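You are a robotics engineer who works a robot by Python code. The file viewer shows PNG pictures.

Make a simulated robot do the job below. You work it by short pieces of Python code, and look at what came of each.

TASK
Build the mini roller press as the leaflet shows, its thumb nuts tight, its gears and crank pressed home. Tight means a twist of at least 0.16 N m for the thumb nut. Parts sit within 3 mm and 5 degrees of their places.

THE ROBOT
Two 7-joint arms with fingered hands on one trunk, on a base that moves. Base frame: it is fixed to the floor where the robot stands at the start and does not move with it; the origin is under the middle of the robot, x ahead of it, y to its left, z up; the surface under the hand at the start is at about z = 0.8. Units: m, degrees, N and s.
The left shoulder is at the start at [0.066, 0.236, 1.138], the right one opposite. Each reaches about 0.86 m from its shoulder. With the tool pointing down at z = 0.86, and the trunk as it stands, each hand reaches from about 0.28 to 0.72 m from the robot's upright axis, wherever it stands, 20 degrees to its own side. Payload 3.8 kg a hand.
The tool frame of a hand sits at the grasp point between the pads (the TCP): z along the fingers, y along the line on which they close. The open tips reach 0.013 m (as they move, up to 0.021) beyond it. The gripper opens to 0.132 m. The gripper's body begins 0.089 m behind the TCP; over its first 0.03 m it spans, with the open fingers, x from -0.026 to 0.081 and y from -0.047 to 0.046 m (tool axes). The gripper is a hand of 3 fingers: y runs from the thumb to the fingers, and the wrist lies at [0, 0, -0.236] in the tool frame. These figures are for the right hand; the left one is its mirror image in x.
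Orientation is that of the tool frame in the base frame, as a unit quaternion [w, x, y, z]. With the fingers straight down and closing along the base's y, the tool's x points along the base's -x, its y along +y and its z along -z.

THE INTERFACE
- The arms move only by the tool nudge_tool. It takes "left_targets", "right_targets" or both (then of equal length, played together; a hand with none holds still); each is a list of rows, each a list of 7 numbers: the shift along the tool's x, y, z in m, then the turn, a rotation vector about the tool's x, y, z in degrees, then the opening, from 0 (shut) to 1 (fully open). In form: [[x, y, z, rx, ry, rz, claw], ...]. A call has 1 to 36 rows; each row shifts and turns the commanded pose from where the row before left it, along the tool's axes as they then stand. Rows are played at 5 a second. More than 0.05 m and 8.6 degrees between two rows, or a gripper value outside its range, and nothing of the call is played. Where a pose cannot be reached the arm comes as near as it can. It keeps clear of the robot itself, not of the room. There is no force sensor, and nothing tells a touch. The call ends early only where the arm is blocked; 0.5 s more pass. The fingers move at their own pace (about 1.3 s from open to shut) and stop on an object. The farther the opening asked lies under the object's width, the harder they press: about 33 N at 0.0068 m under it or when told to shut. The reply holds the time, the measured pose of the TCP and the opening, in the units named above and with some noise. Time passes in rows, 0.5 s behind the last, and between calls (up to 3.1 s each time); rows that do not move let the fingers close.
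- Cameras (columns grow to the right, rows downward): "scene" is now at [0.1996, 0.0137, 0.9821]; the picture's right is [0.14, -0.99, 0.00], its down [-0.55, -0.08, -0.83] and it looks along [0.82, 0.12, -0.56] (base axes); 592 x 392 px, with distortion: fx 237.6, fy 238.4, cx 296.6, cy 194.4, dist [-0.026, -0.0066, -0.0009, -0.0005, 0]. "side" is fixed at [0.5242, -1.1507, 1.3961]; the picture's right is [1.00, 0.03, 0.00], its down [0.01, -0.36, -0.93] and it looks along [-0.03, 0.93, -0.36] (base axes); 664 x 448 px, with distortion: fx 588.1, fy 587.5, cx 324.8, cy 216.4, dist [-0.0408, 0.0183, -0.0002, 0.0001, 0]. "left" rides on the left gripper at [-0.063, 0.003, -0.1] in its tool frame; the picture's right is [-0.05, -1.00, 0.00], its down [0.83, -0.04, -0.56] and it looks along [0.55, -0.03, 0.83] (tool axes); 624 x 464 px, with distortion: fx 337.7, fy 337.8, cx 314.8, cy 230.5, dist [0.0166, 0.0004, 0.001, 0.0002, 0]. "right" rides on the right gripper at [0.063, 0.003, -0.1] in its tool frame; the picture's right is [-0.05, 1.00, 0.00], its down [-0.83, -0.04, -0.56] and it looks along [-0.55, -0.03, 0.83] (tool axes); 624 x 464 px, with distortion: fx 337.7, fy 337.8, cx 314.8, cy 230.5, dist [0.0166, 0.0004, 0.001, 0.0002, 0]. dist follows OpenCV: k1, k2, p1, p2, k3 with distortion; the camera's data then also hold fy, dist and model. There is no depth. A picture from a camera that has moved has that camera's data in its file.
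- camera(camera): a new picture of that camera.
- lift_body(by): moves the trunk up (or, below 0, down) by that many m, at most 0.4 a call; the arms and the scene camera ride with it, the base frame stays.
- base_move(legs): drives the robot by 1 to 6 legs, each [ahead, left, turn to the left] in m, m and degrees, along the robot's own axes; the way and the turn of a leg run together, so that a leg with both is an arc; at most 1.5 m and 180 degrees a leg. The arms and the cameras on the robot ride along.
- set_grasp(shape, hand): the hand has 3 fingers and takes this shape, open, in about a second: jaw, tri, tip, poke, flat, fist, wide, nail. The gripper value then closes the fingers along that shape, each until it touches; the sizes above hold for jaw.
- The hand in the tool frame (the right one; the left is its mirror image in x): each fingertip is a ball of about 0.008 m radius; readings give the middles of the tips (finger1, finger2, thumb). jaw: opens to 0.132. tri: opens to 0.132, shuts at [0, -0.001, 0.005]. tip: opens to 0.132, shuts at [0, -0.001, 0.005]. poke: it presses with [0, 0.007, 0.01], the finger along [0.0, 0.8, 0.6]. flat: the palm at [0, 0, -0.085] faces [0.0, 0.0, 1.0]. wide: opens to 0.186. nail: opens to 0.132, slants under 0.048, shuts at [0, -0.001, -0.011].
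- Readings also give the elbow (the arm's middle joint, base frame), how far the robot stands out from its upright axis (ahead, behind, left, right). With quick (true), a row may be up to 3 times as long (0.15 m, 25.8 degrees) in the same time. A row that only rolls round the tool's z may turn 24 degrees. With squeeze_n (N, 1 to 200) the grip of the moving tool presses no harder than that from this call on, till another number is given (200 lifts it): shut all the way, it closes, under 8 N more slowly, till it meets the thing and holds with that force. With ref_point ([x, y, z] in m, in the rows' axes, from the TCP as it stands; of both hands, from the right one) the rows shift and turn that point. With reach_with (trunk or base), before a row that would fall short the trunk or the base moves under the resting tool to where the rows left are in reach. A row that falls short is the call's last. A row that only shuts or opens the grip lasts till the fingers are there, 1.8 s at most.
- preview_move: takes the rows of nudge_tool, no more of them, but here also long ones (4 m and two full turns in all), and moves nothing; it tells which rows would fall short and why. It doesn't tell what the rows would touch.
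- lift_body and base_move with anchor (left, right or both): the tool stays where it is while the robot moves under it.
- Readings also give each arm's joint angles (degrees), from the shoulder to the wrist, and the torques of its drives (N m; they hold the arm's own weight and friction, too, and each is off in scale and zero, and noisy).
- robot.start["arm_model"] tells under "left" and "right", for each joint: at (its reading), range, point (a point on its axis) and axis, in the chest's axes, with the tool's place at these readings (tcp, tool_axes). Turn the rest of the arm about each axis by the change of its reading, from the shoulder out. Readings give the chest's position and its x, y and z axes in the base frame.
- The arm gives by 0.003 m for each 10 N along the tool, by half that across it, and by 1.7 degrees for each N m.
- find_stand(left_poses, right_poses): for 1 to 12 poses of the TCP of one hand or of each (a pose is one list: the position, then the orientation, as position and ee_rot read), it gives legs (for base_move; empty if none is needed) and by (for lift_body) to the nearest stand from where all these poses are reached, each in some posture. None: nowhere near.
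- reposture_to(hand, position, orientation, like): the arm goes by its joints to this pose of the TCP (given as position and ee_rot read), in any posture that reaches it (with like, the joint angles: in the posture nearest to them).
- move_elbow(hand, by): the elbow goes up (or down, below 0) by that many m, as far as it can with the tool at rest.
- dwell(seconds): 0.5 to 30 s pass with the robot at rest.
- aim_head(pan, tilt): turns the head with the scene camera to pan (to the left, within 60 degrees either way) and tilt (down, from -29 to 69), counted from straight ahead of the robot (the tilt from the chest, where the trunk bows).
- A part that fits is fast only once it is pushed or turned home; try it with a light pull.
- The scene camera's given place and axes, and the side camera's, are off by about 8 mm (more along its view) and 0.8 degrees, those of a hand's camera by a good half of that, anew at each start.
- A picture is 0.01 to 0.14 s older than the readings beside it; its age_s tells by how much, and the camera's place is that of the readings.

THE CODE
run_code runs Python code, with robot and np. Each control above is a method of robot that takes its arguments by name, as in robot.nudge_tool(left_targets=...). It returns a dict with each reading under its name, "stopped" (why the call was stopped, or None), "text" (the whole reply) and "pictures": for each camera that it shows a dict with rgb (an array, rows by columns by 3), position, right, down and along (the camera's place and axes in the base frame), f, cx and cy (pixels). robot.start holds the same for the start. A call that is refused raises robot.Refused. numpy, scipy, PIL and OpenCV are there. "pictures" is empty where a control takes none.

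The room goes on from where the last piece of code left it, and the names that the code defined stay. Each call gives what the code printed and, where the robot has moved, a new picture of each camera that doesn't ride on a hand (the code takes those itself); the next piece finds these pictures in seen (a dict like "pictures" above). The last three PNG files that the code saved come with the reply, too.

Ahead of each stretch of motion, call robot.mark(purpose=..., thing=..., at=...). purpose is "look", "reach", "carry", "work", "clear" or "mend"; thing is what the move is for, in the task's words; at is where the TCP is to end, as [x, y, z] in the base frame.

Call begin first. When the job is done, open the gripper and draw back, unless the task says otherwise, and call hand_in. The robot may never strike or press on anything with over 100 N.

Request:
begin()

```text
The code runs in /workdir/runs/start0.
time: 0.0
left_position: [0.4695, 0.2529, 0.9878]
left_ee_rot: [0.0, -0.001, 1.0, -0.001]
left_width: 0.1318
left_shape: jaw
left_fingertips: [[-0.0117, 0.0738, 0.0047], [0.0118, 0.0746, 0.0047], [-0.0002, -0.0751, 0.0041]]
left_joint angles: [93.7, 75.6, -56.5, 108.1, -81.3, 98.8, -34.5]
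left_joint torques: [12.02, 6.48, 6.98, -0.28, -0.06, 0.09, -0.25]
left_elbow: [0.28, 0.4759, 1.1756]
right_position: [0.3986, -0.1863, 1.1016]
right_ee_rot: [0.0, -0.001, 1.0, 0.001]
right_width: 0.1319
right_shape: jaw
right_fingertips: [[0.0119, 0.0741, 0.0053], [-0.0121, 0.0736, 0.005], [0.0003, -0.0749, 0.0041]]
right_joint angles: [104.0, 67.7, -43.3, 113.9, 112.3, -114.4, -13.1]
right_joint torques: [11.35, 5.59, 4.45, -1.49, -0.18, -0.01, 0.06]
right_elbow: [0.3113, -0.4404, 1.204]
trunk travel left (down, up): [-0.428, 0.053]
robot x, y, heading: [-0.0028, -0.0, -0.0]
stands out: [0.557, 0.28, 0.546, 0.511]
chest position: [0.0226, 0.0008, 1.1322]
chest axes: [[0.9429, 0.0, -0.3331], [0.0, 1.0, 0.0], [0.3331, 0.0, 0.9429]]
head pan, tilt: [8.1, 33.8]
at 0 s; pictures: scene, side
```

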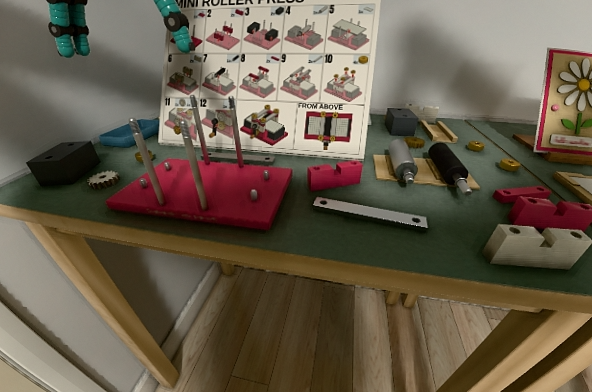

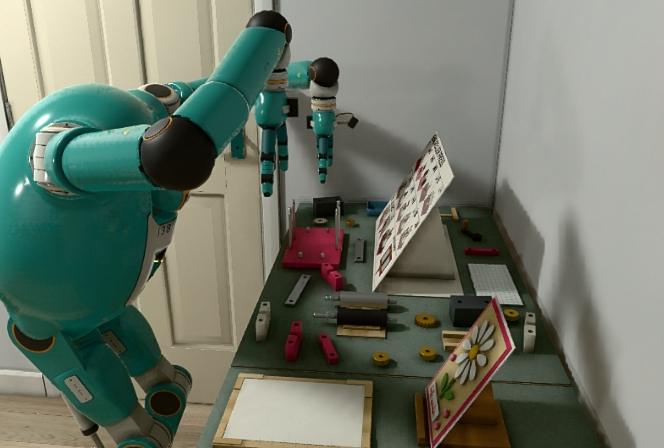

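```python
import cv2, os, json
from PIL import Image
print(robot.start.keys())
print(robot.start['arm_model'])
P={}
for c in ['scene','side','left','right']:
    r=robot.camera(camera=c)
    P[c]=r['pictures'][c]
    print({k:v for k,v in P[c].items() if k!='rgb'})
    print(r['text'])
def save(p,name,s=2,box=None):
    im=p['rgb'] if isinstance(p,dict) else p
    if box is not None:
        im=im[box[1]:box[3],box[0]:box[2]]
    im=cv2.resize(np.ascontiguousarray(im),None,fx=s,fy=s,interpolation=cv2.INTER_CUBIC)
    Image.fromarray(im).save(name)
save(P['scene'],'a.png',5,(150,0,390,165))
save(P['left'],'b.png',2)
save(P['right'],'c.png',2)
```

```text
dict_keys(['stopped', 'text', 'time', 'left_position', 'left_ee_rot', 'left_width', 'left_shape', 'left_fingertips', 'left_joint angles', 'left_joint torques', 'left_elbow', 'right_position', 'right_ee_rot', 'right_width', 'right_shape', 'right_fingertips', 'right_joint angles', 'right_joint torques', 'right_elbow', 'trunk travel left (down, up)', 'robot x, y, heading', 'stands out', 'chest position', 'chest axes', 'head pan, tilt', 'pictures', 'arm_model'])
{'left': {'at': [93.7, 75.62, -56.52, 108.11, -81.33, 98.77, -34.5], 'range': [[-66.0, 170.0], [-23.0, 147.0], [-147.0, 147.0], [2.0, 144.0], [-164.0, 164.0], [-115.0, 115.0], [-172.0, 172.0]], 'point': [[0.02, 0.1739, 0.0], [0.0404, 0.2365, 0.0207], [0.0909, 0.3142, 0.0482], [0.2287, 0.4781, 0.1254], [0.2951, 0.4178, 0.1689], [0.3918, 0.2531, 0.2358], [0.4101, 0.2531, 0.1839]], 'axis': [[0.0, -0.9553, -0.2955], [-0.0645, -0.2949, 0.9533], [-0.5224, -0.804, -0.2841], [0.5228, -0.0389, -0.8516], [-0.4778, 0.8139, -0.3305], [0.7766, 0.5673, 0.274], [-0.3328, 0.0002, 0.943]], 'slides': [False, False, False, False, False, False, False], 'tcp': [0.4705, 0.253, 0.0129], 'tool_axes':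 [[-0.943, -0.0011, -0.3328], [-0.001, 1.0, -0.0005], [0.3328, -0.0002, -0.943]]}, 'right': {'at': [104.04, 67.67, -43.29, 113.86, 112.31, -114.4, -13.14], 'range': [[-66.0, 170.0], [-23.0, 147.0], [-147.0, 147.0], [2.0, 144.0], [-164.0, 164.0], [-115.0, 115.0], [-172.0, 172.0]], 'point': [[0.02, -0.1739, 0.0], [0.0398, -0.2354, 0.0242], [0.0995, -0.3023, 0.0605], [0.2488, -0.4387, 0.165], [0.275, -0.365, 0.2269], [0.2868, -0.1857, 0.3199], [0.3051, -0.1856, 0.268]], 'axis': [[0.0, -0.9553, 0.2955], [0.2427, -0.2867, -0.9268], [0.6173, -0.6914, 0.3755], [-0.7111, -0.2861, 0.6423], [0.0581, 0.8864, 0.4592], [0.9182, -0.228, 0.324], [0.3329, 0.0006, -0.943]], 'slides': [False, False, False, False, False, False, False], 'tcp': [0.3655, -0.1855, 0.097], 'tool_axes': [[-0.943, 0.0007, -0.3329], [0.0004, 1.0, 0.0008], [0.3329, 0.0006, -0.943]]}}
{'position': array([0.1996, 0.0137, 0.9821]), 'right': array([ 0.141, -0.99 ,  0.   ]), 'down': array([-0.5511, -0.0785, -0.8307]), 'along': array([ 0.8224,  0.1171, -0.5567]), 'f': 237.6, 'cx': 296.6, 'cy': 194.4, 'fy': 238.4, 'dist': array([-0.026 , -0.0066, -0.0009, -0.0005,  0.    ]), 'model': 'radial', 'age_s': 0.028}
taken
{'position': array([ 0.5242, -1.1507,  1.3961]), 'right': array([0.9995, 0.0328, 0.    ]), 'down': array([ 0.0119, -0.3618, -0.9322]), 'along': array([-0.0305,  0.9317, -0.362 ]), 'f': 588.1, 'cx': 324.8, 'cy': 216.4, 'fy': 587.5, 'dist': array([-0.0408,  0.0183, -0.0002,  0.0001,  0.    ]), 'model': 'radial', 'age_s': 0.042}
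taken
{'position': array([0.5307, 0.2558, 1.0876]), 'right': array([ 5.270e-02, -9.986e-01, -9.000e-04]), 'down': array([-0.8304, -0.0444,  0.5555]), 'along': array([-0.5547, -0.0286, -0.8315]), 'f': 337.7, 'cx': 314.8, 'cy': 230.5, 'fy': 337.8, 'dist': array([0.0166, 0.0004, 0.001 , 0.0002, 0.    ]), 'model': 'radial', 'age_s': 0.035}
taken
{'position': array([ 0.3358, -0.1826,  1.2022]), 'right': array([ 0.0522,  0.9986, -0.001 ]), 'down': array([ 0.8308, -0.0429,  0.5549]), 'along': array([ 0.554 , -0.0298, -0.832 ]), 'f': 337.7, 'cx': 314.8, 'cy': 230.5, 'fy': 337.8, 'dist': array([0.0166, 0.0004, 0.001 , 0.0002, 0.    ]), 'model': 'radial', 'age_s': 0.02}
taken
at 0 s; pictures: a.png, b.png, c.png
```

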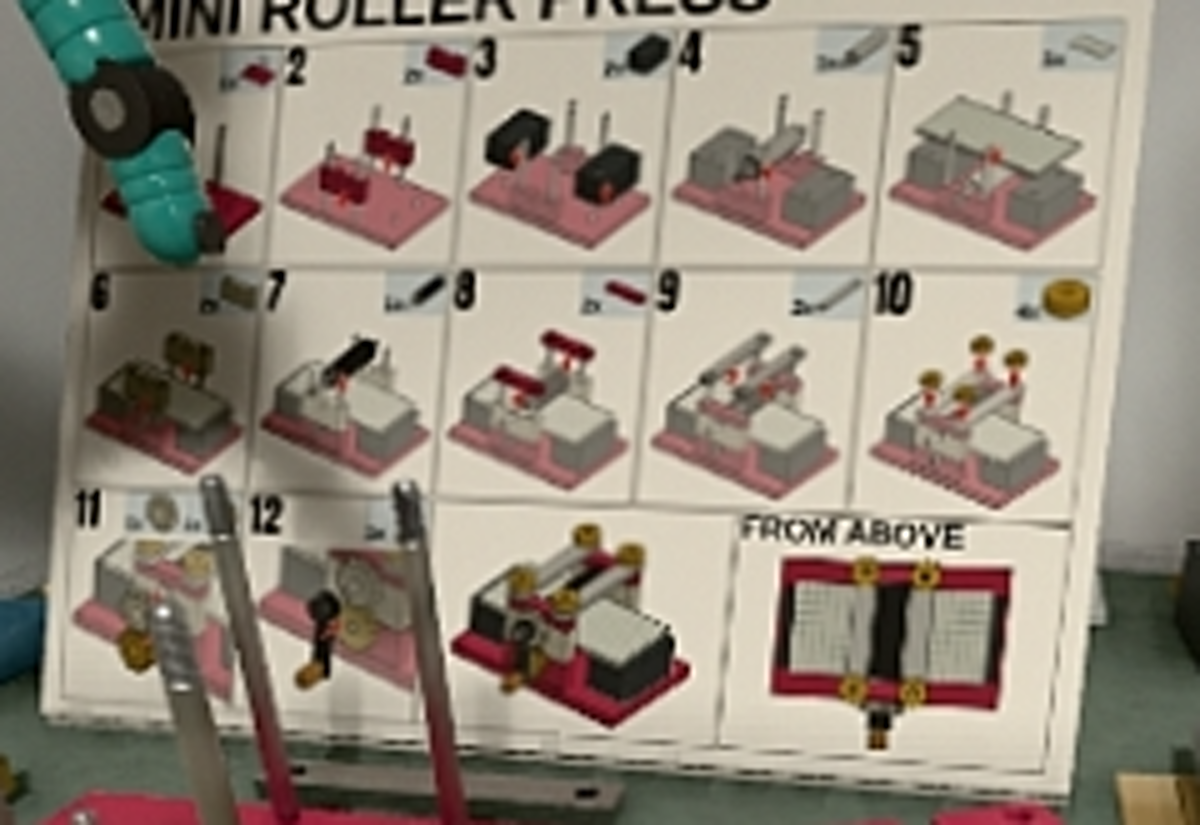

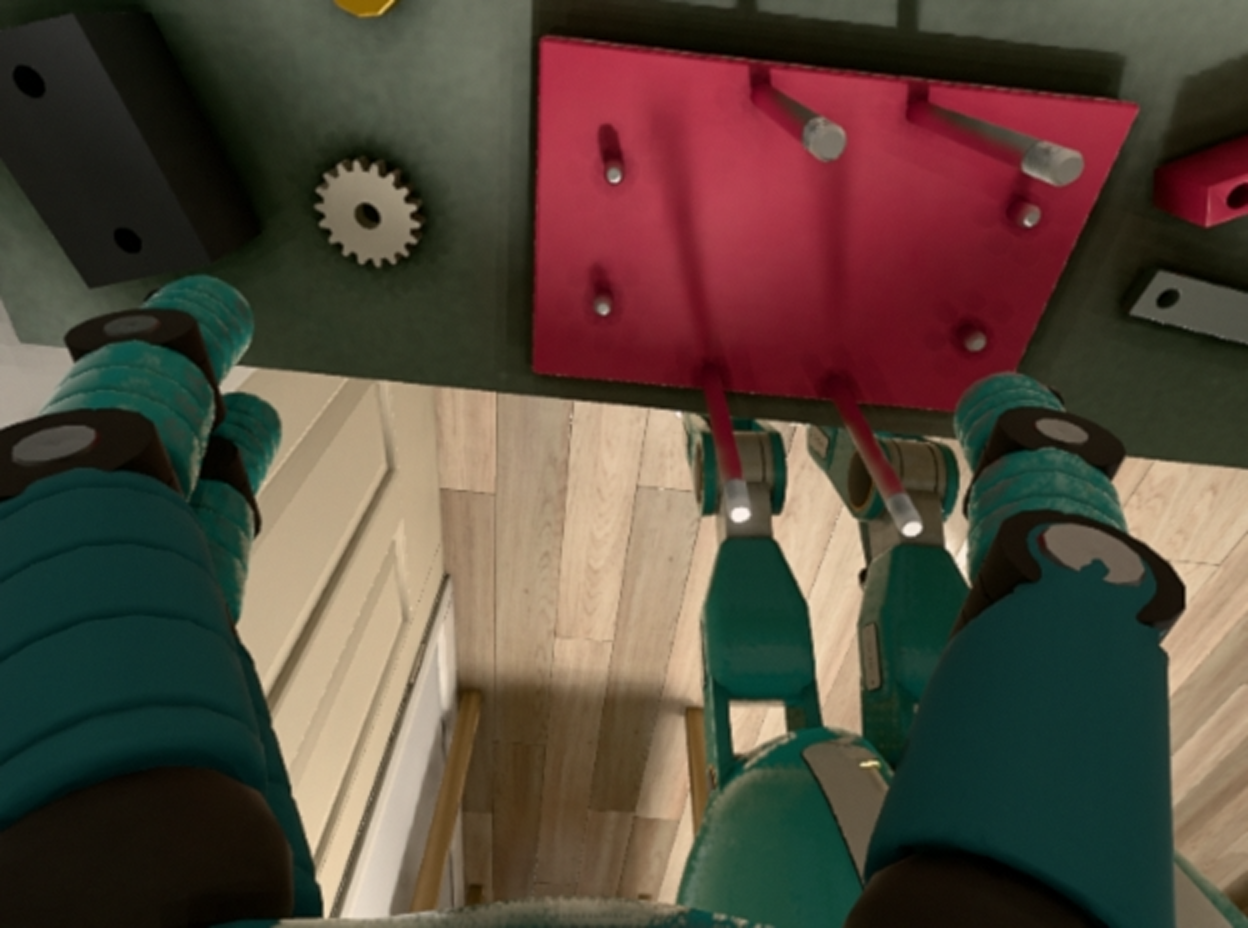

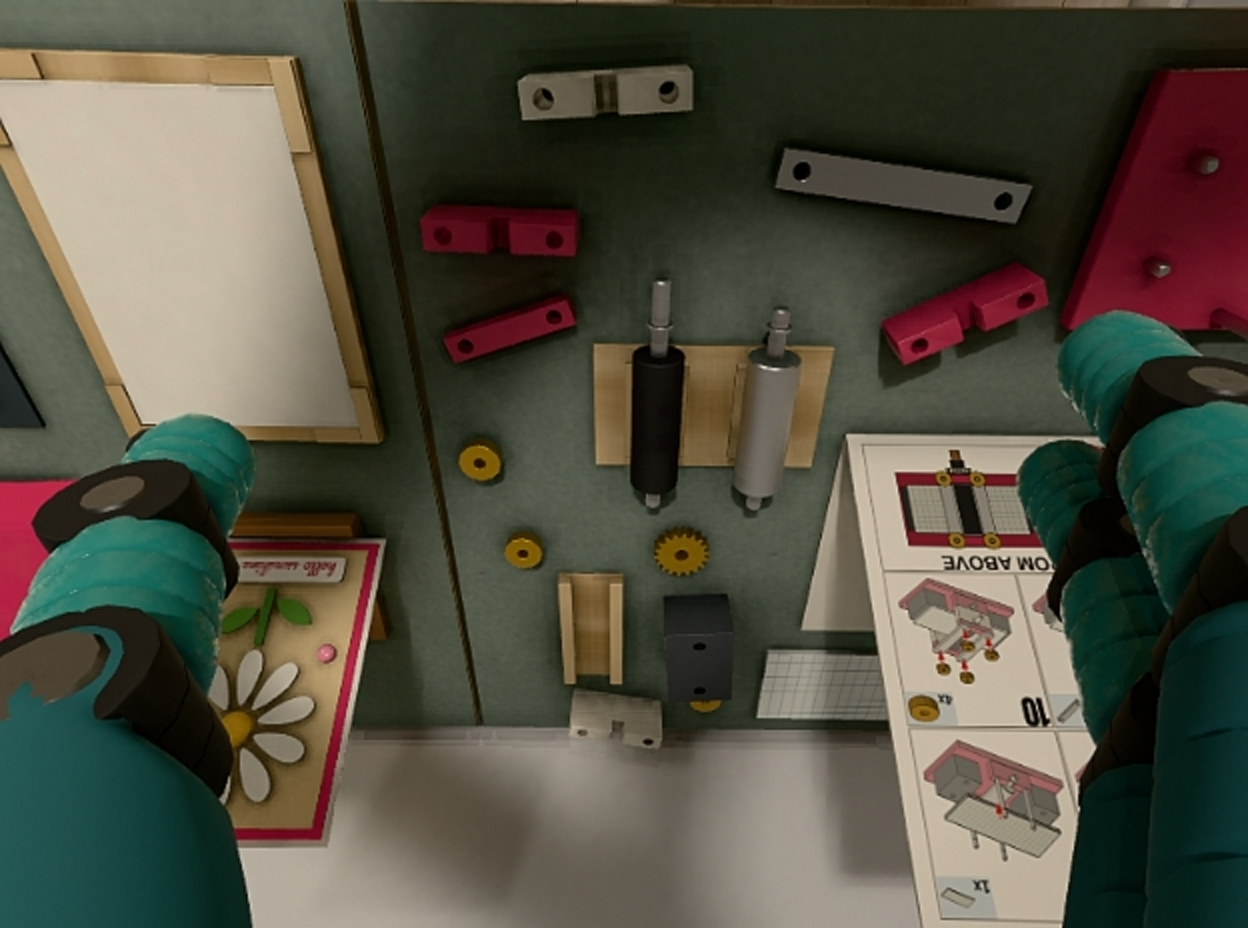

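```python
save(P['side'],'a.png',4,(240,170,560,400))
save(P['scene'],'b.png',4,(0,80,320,250))
save(P['scene'],'c.png',4,(290,80,592,290))
```

```text
at 0 s; pictures: a.png, b.png, c.png
```

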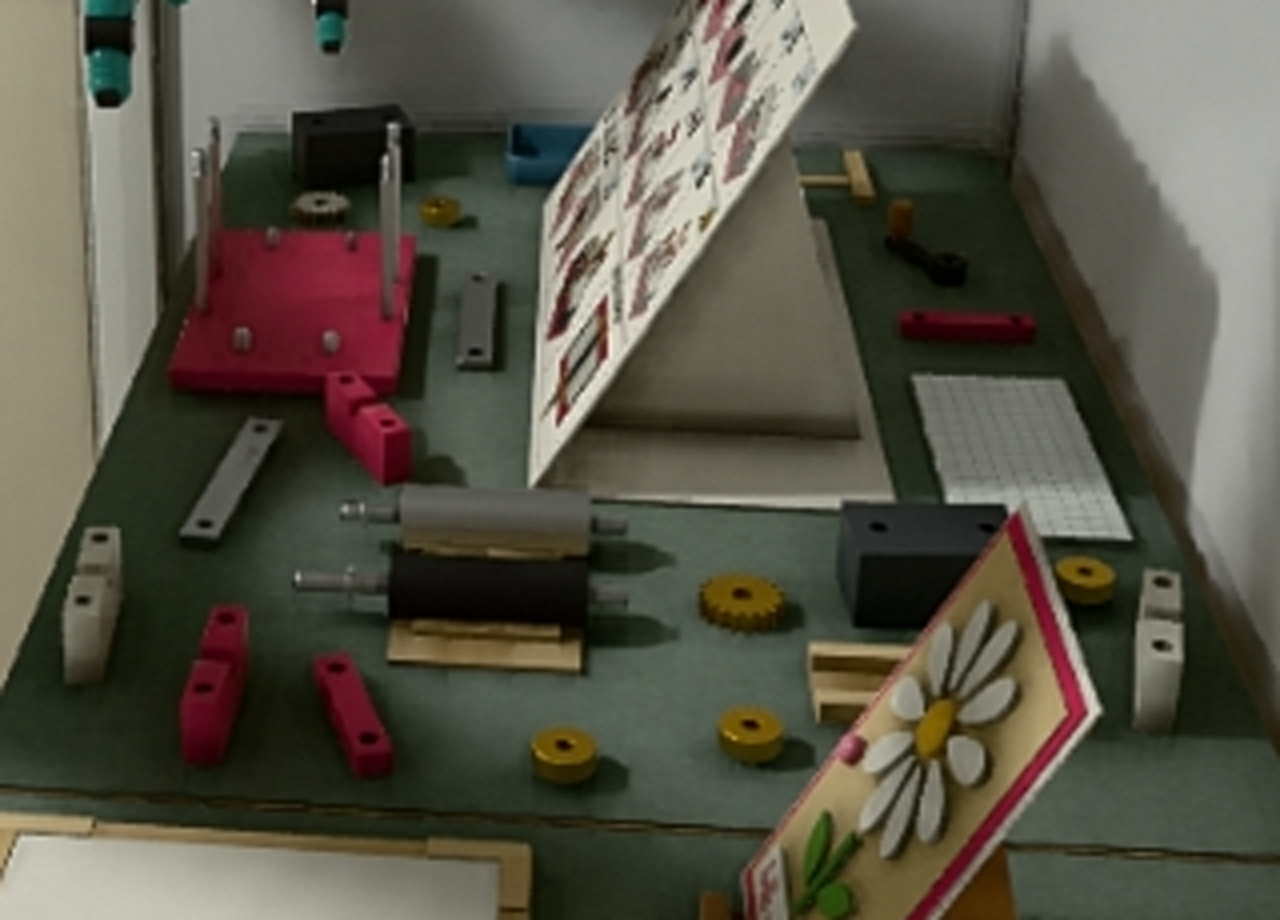

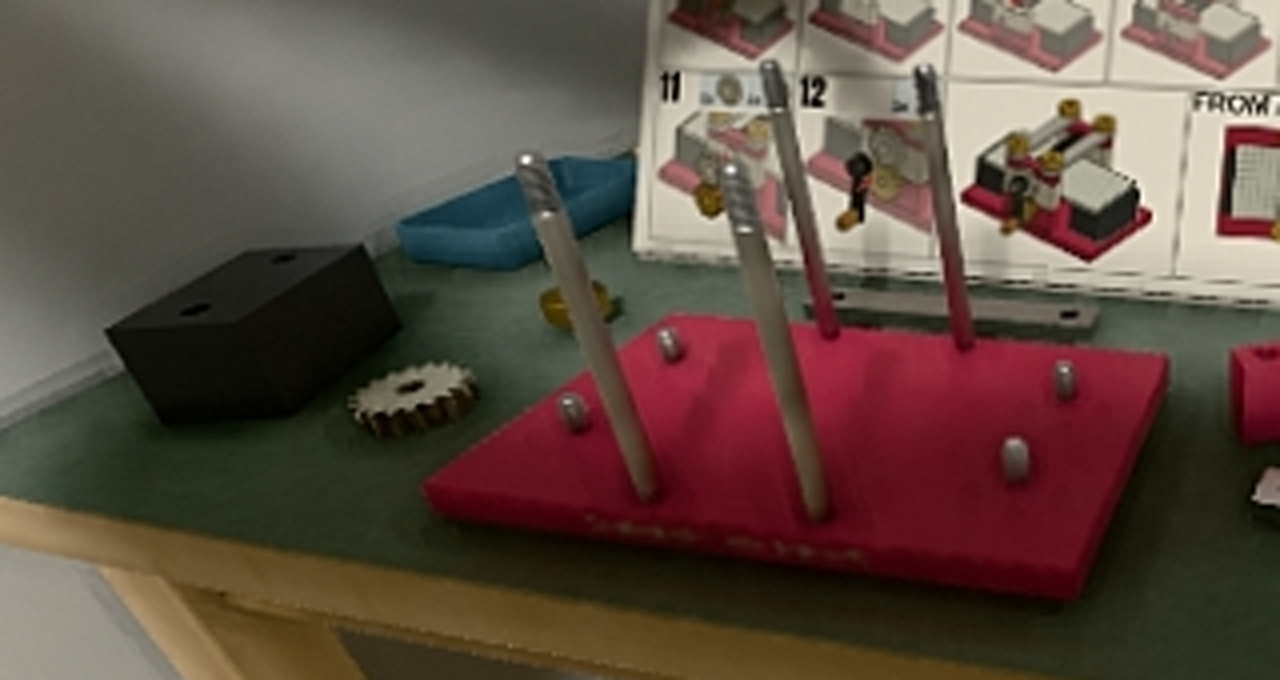

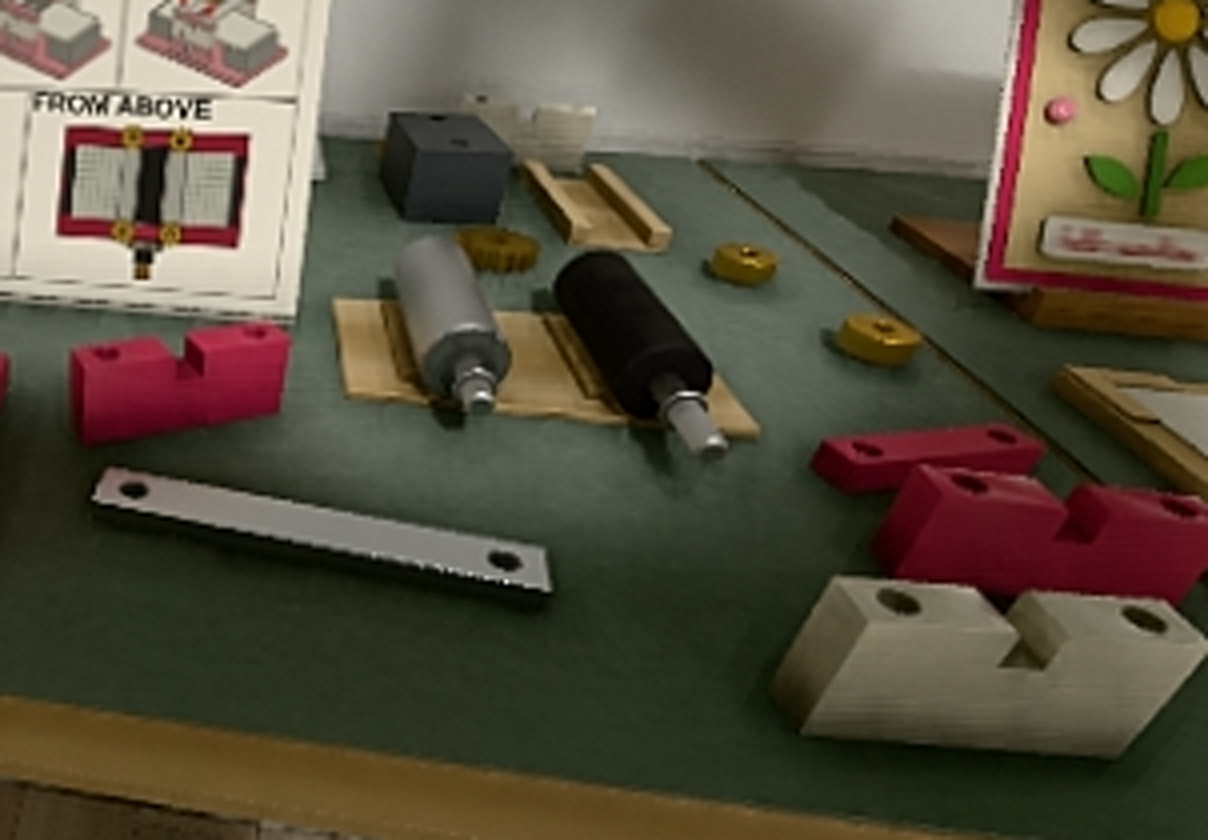

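```python
from scipy.spatial.transform import Rotation as Rot
from scipy.optimize import least_squares
def avgpic(c,n=8):
    ps=[robot.camera(camera=c)['pictures'][c] for _ in range(n)]
    p=dict(ps[-1]); p['rgb']=np.clip(np.mean([q['rgb'].astype(float) for q in ps],0)+.5,0,255).astype(np.uint8)
    for k in ['position','right','down','along']:
        p[k]=np.mean([q[k] for q in ps],0)
    p['spread']=np.std([q['position'] for q in ps],0)
    return p
def Kof(p): return np.array([[p['f'],0,p['cx']],[0,p['fy'],p['cy']],[0,0,1.]])
def Rof(p):
    M=np.array([p['right'],p['down'],p['along']]).T
    U,S,Vt=np.linalg.svd(M); return U@Vt
def ray(p,uv):
    uv=np.array(uv,float).reshape(-1,1,2)
    n=cv2.undistortPoints(uv,Kof(p),np.array(p['dist'])).reshape(-1,2)
    d=np.c_[n,np.ones(len(n))]@Rof(p).T
    return d/np.linalg.norm(d,axis=1,keepdims=True)
def bp(p,uv,z):
    d=ray(p,uv); t=(z-p['position'][2])/d[:,2]
    o=p['position']+d*t[:,None]
    return o[0] if np.ndim(uv)==1 else o
def proj(p,X):
    X=np.array(X,float); Xc=(X.reshape(-1,3)-p['position'])@Rof(p)
    uv,_=cv2.projectPoints(Xc,np.zeros(3),np.zeros(3),Kof(p),np.array(p['dist']))
    uv=uv.reshape(-1,2); return uv[0] if X.ndim==1 else uv
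def tri(obs):
    A=np.zeros((3,3));b=np.zeros(3)
    for p,uv in obs:
        d=ray(p,uv)[0]; M=np.eye(3)-np.outer(d,d); A+=M;b+=M@p['position']
    X=np.linalg.solve(A,b)
    return X,[np.round(proj(p,X)-uv,1) for p,uv in obs]
np.set_printoptions(precision=4,suppress=True,linewidth=160)
A0={c:avgpic(c,10) for c in ['scene','side','left','right']}
for c in A0: print(c,A0[c]['position'],A0[c]['spread'])
def crop(p,box,s,name,grid=10,gamma=1.0,pts=None,rot=False):
    im=p['rgb'] if isinstance(p,dict) else p
    x0,y0,x1,y1=box
    M=np.array([[s,0,-(x0-0.5)*s-0.5],[0,s,-(y0-0.5)*s-0.5]],float)
    o=cv2.warpAffine(im,M,(int((x1-x0)*s),int((y1-y0)*s)),flags=cv2.INTER_CUBIC)
    if gamma!=1: o=(255*(o/255.)**gamma).astype(np.uint8)
    if grid:
        for x in range((x0//grid+1)*grid,x1,grid):
            X=int(round(M[0,0]*x+M[0,2])); cv2.line(o,(X,0),(X,8),(255,255,0),1)
            if x%(2*grid)==0: cv2.putText(o,str(x),(X-12,20),0,0.4,(255,255,0),1)
        for y in range((y0//grid+1)*grid,y1,grid):
            Y=int(round(M[1,1]*y+M[1,2])); cv2.line(o,(0,Y),(8,Y),(255,255,0),1)
            if y%(2*grid)==0: cv2.putText(o,str(y),(10,Y+4),0,0.4,(255,255,0),1)
    if pts is not None:
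        for q in np.array(pts).reshape(-1,2):
            c=(int(round((M[0,0]*q[0]+M[0,2])*16)),int(round((M[1,1]*q[1]+M[1,2])*16)))
            cv2.circle(o,c,2*16,(0,255,0),-1,cv2.LINE_AA,4)
    if name: Image.fromarray(o).save(name)
    return o
crop(A0['scene'],(160,0,390,160),5.5,'a.png',grid=0)
im=np.ascontiguousarray(A0['right']['rgb'][::-1,::-1])
crop(im,(60,0,220,260),5,'b.png',grid=0)
crop(A0['side'],(360,120,470,300),7,'c.png',grid=0)
```

```text
scene [0.1996 0.0137 0.9821] [0. 0. 0.]
side [ 0.5242 -1.1507  1.3961] [0. 0. 0.]
left [0.5307 0.2558 1.0876] [0. 0. 0.]
right [ 0.3358 -0.1826  1.2022] [0. 0. 0.]
at 0 s; pictures: a.png, b.png, c.png
```

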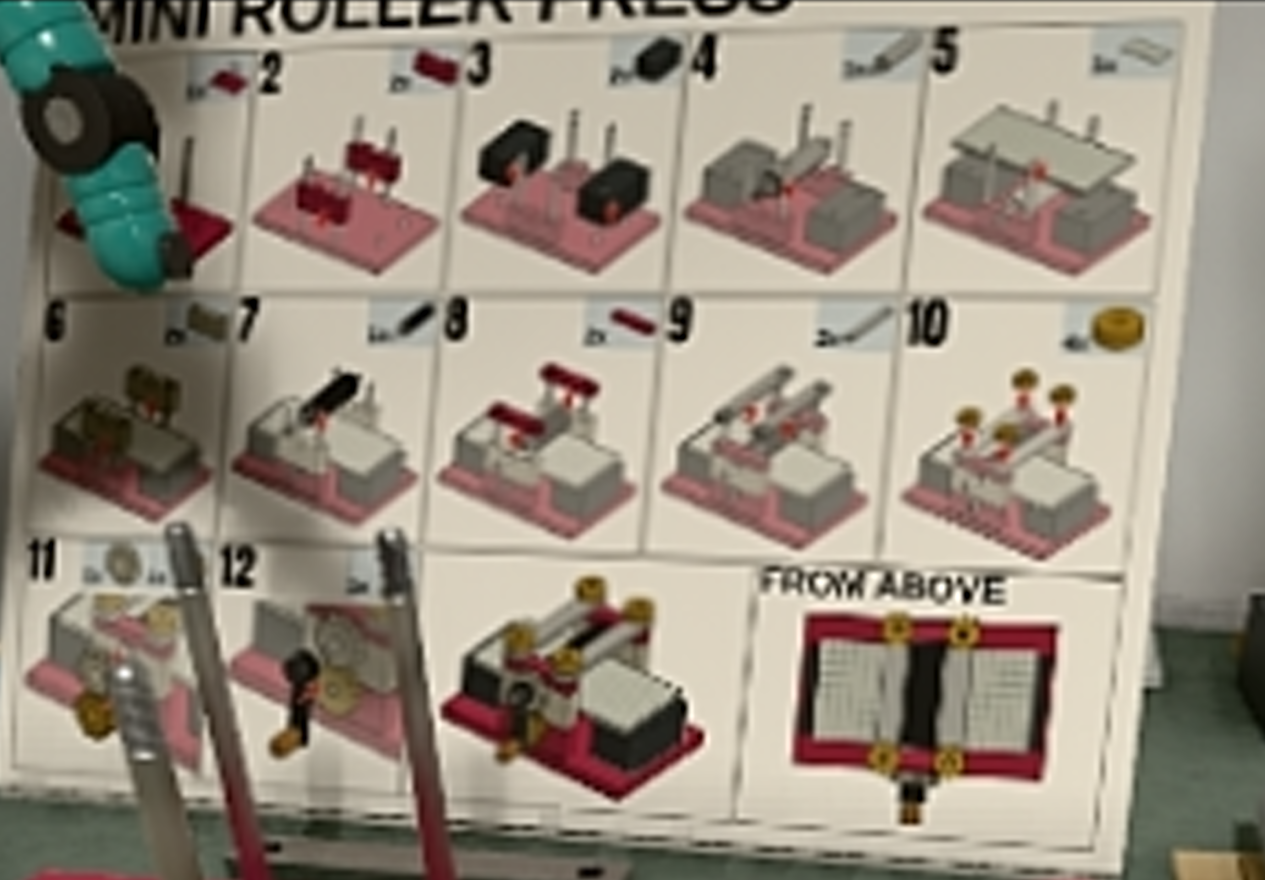

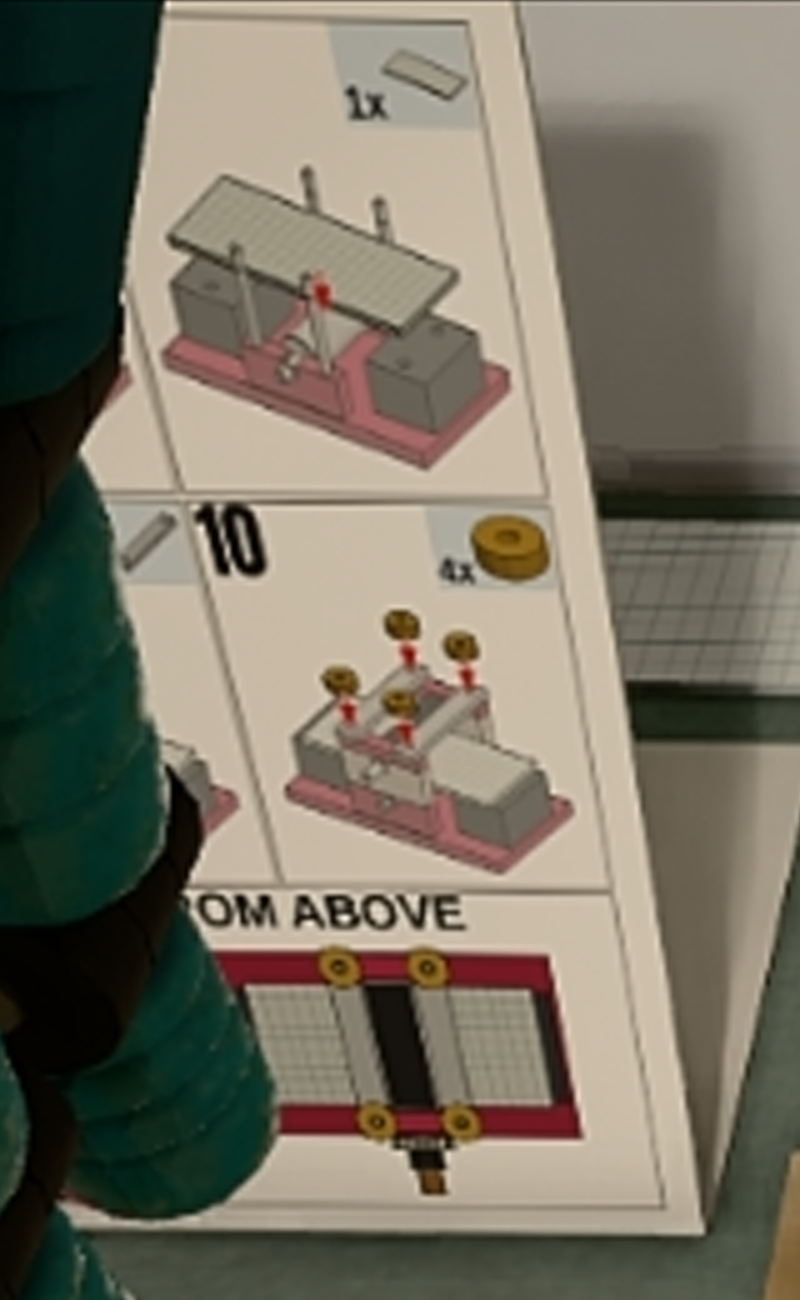

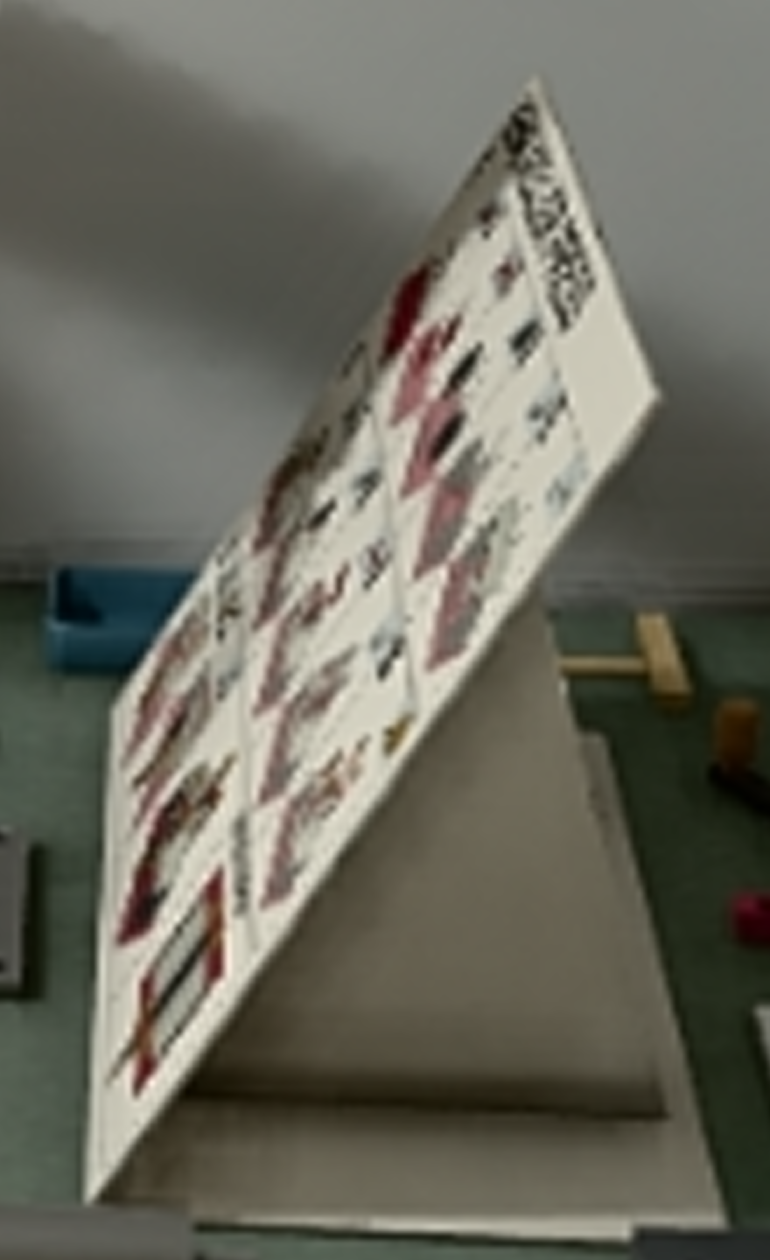

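```python
crop(A0['left'],(250,0,590,290),4,'a.png')
crop(A0['scene'],(90,85,310,240),6,'b.png')
crop(A0['side'],(270,185,400,310),9,'c.png')
```

```text
at 0 s; pictures: a.png, b.png, c.png
```

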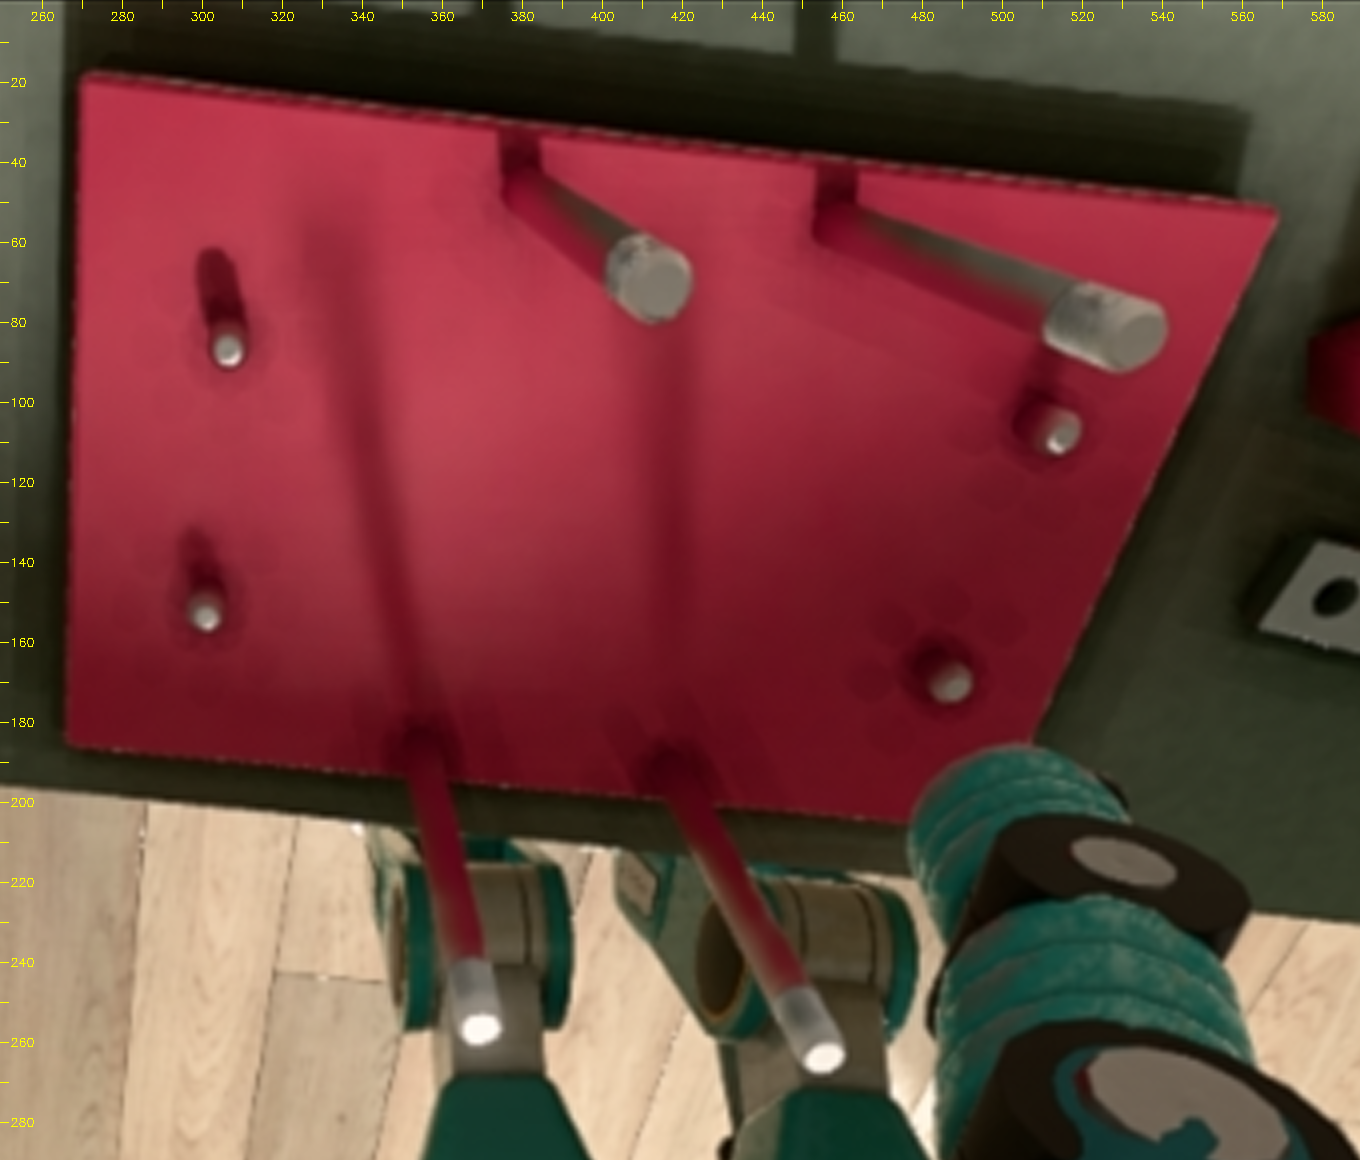

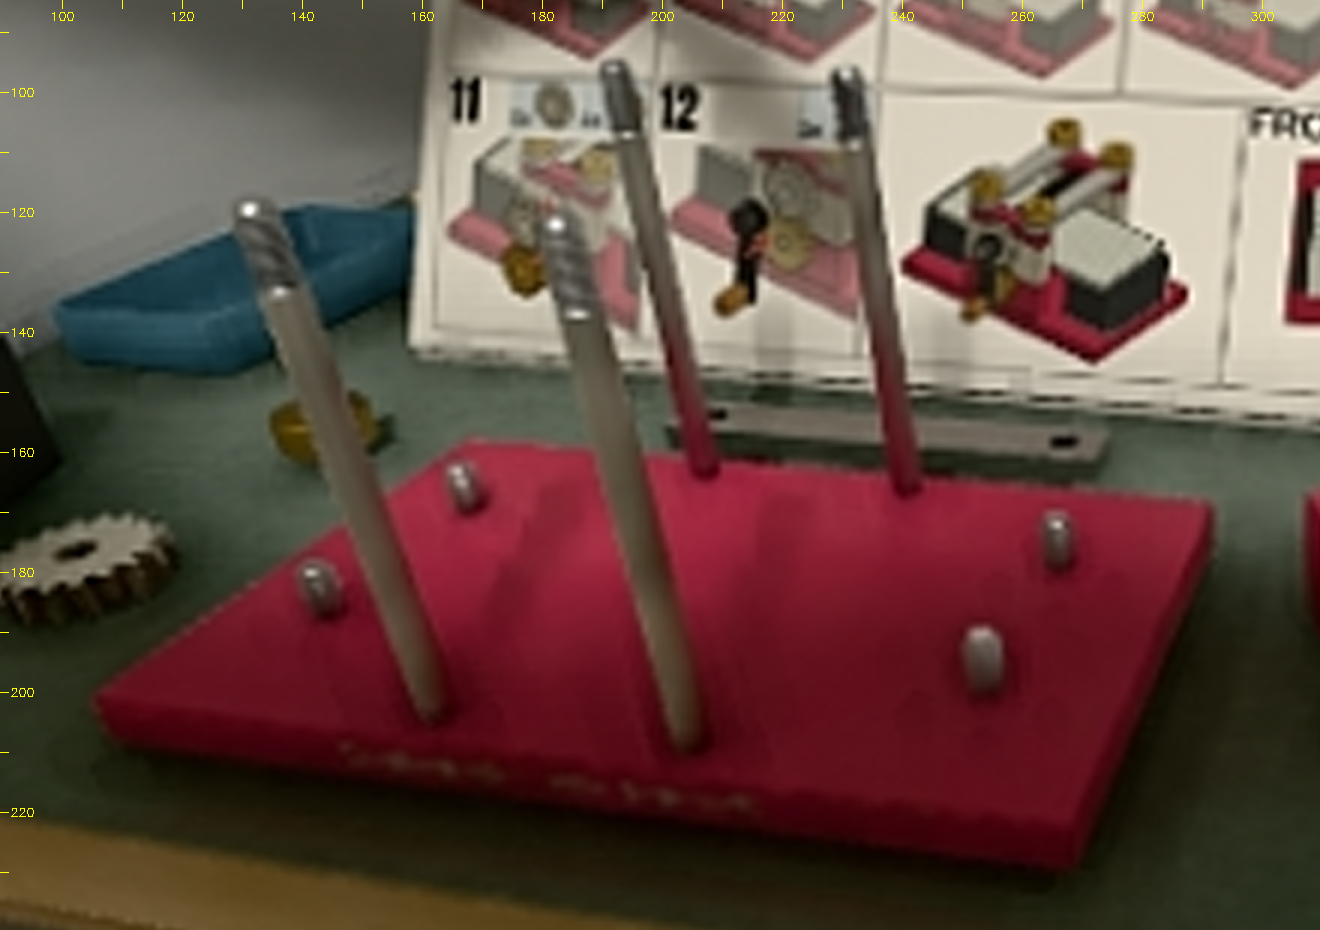

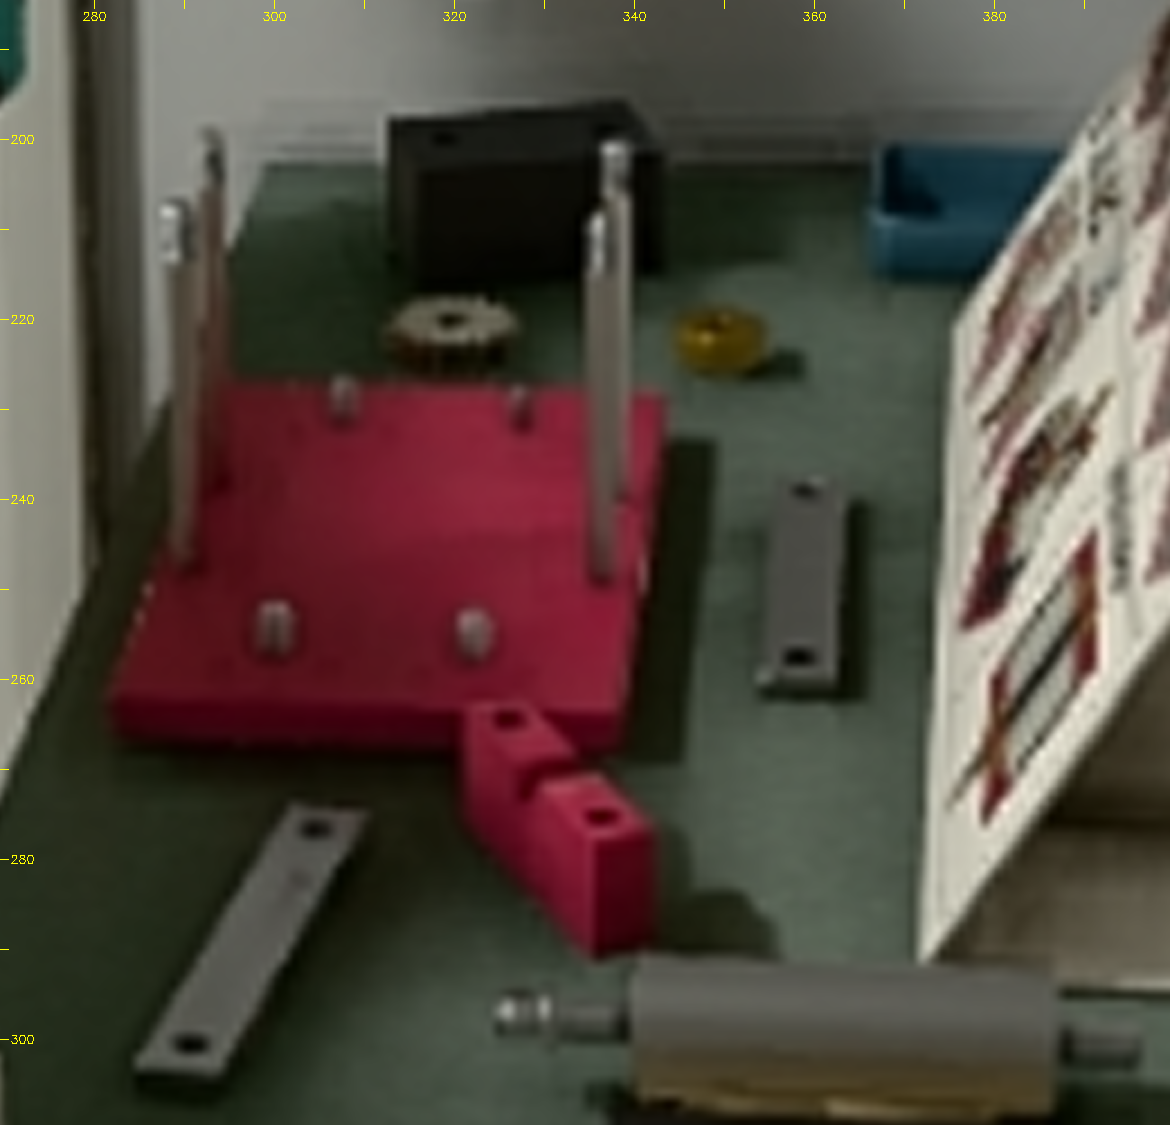

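```python
crop(A0['right'],(200,20,624,260),3.5,'a.png')
crop(A0['scene'],(295,95,592,280),5,'b.png')
crop(A0['side'],(245,255,550,380),5,'c.png')
```

```text
at 0 s; pictures: a.png, b.png, c.png
```

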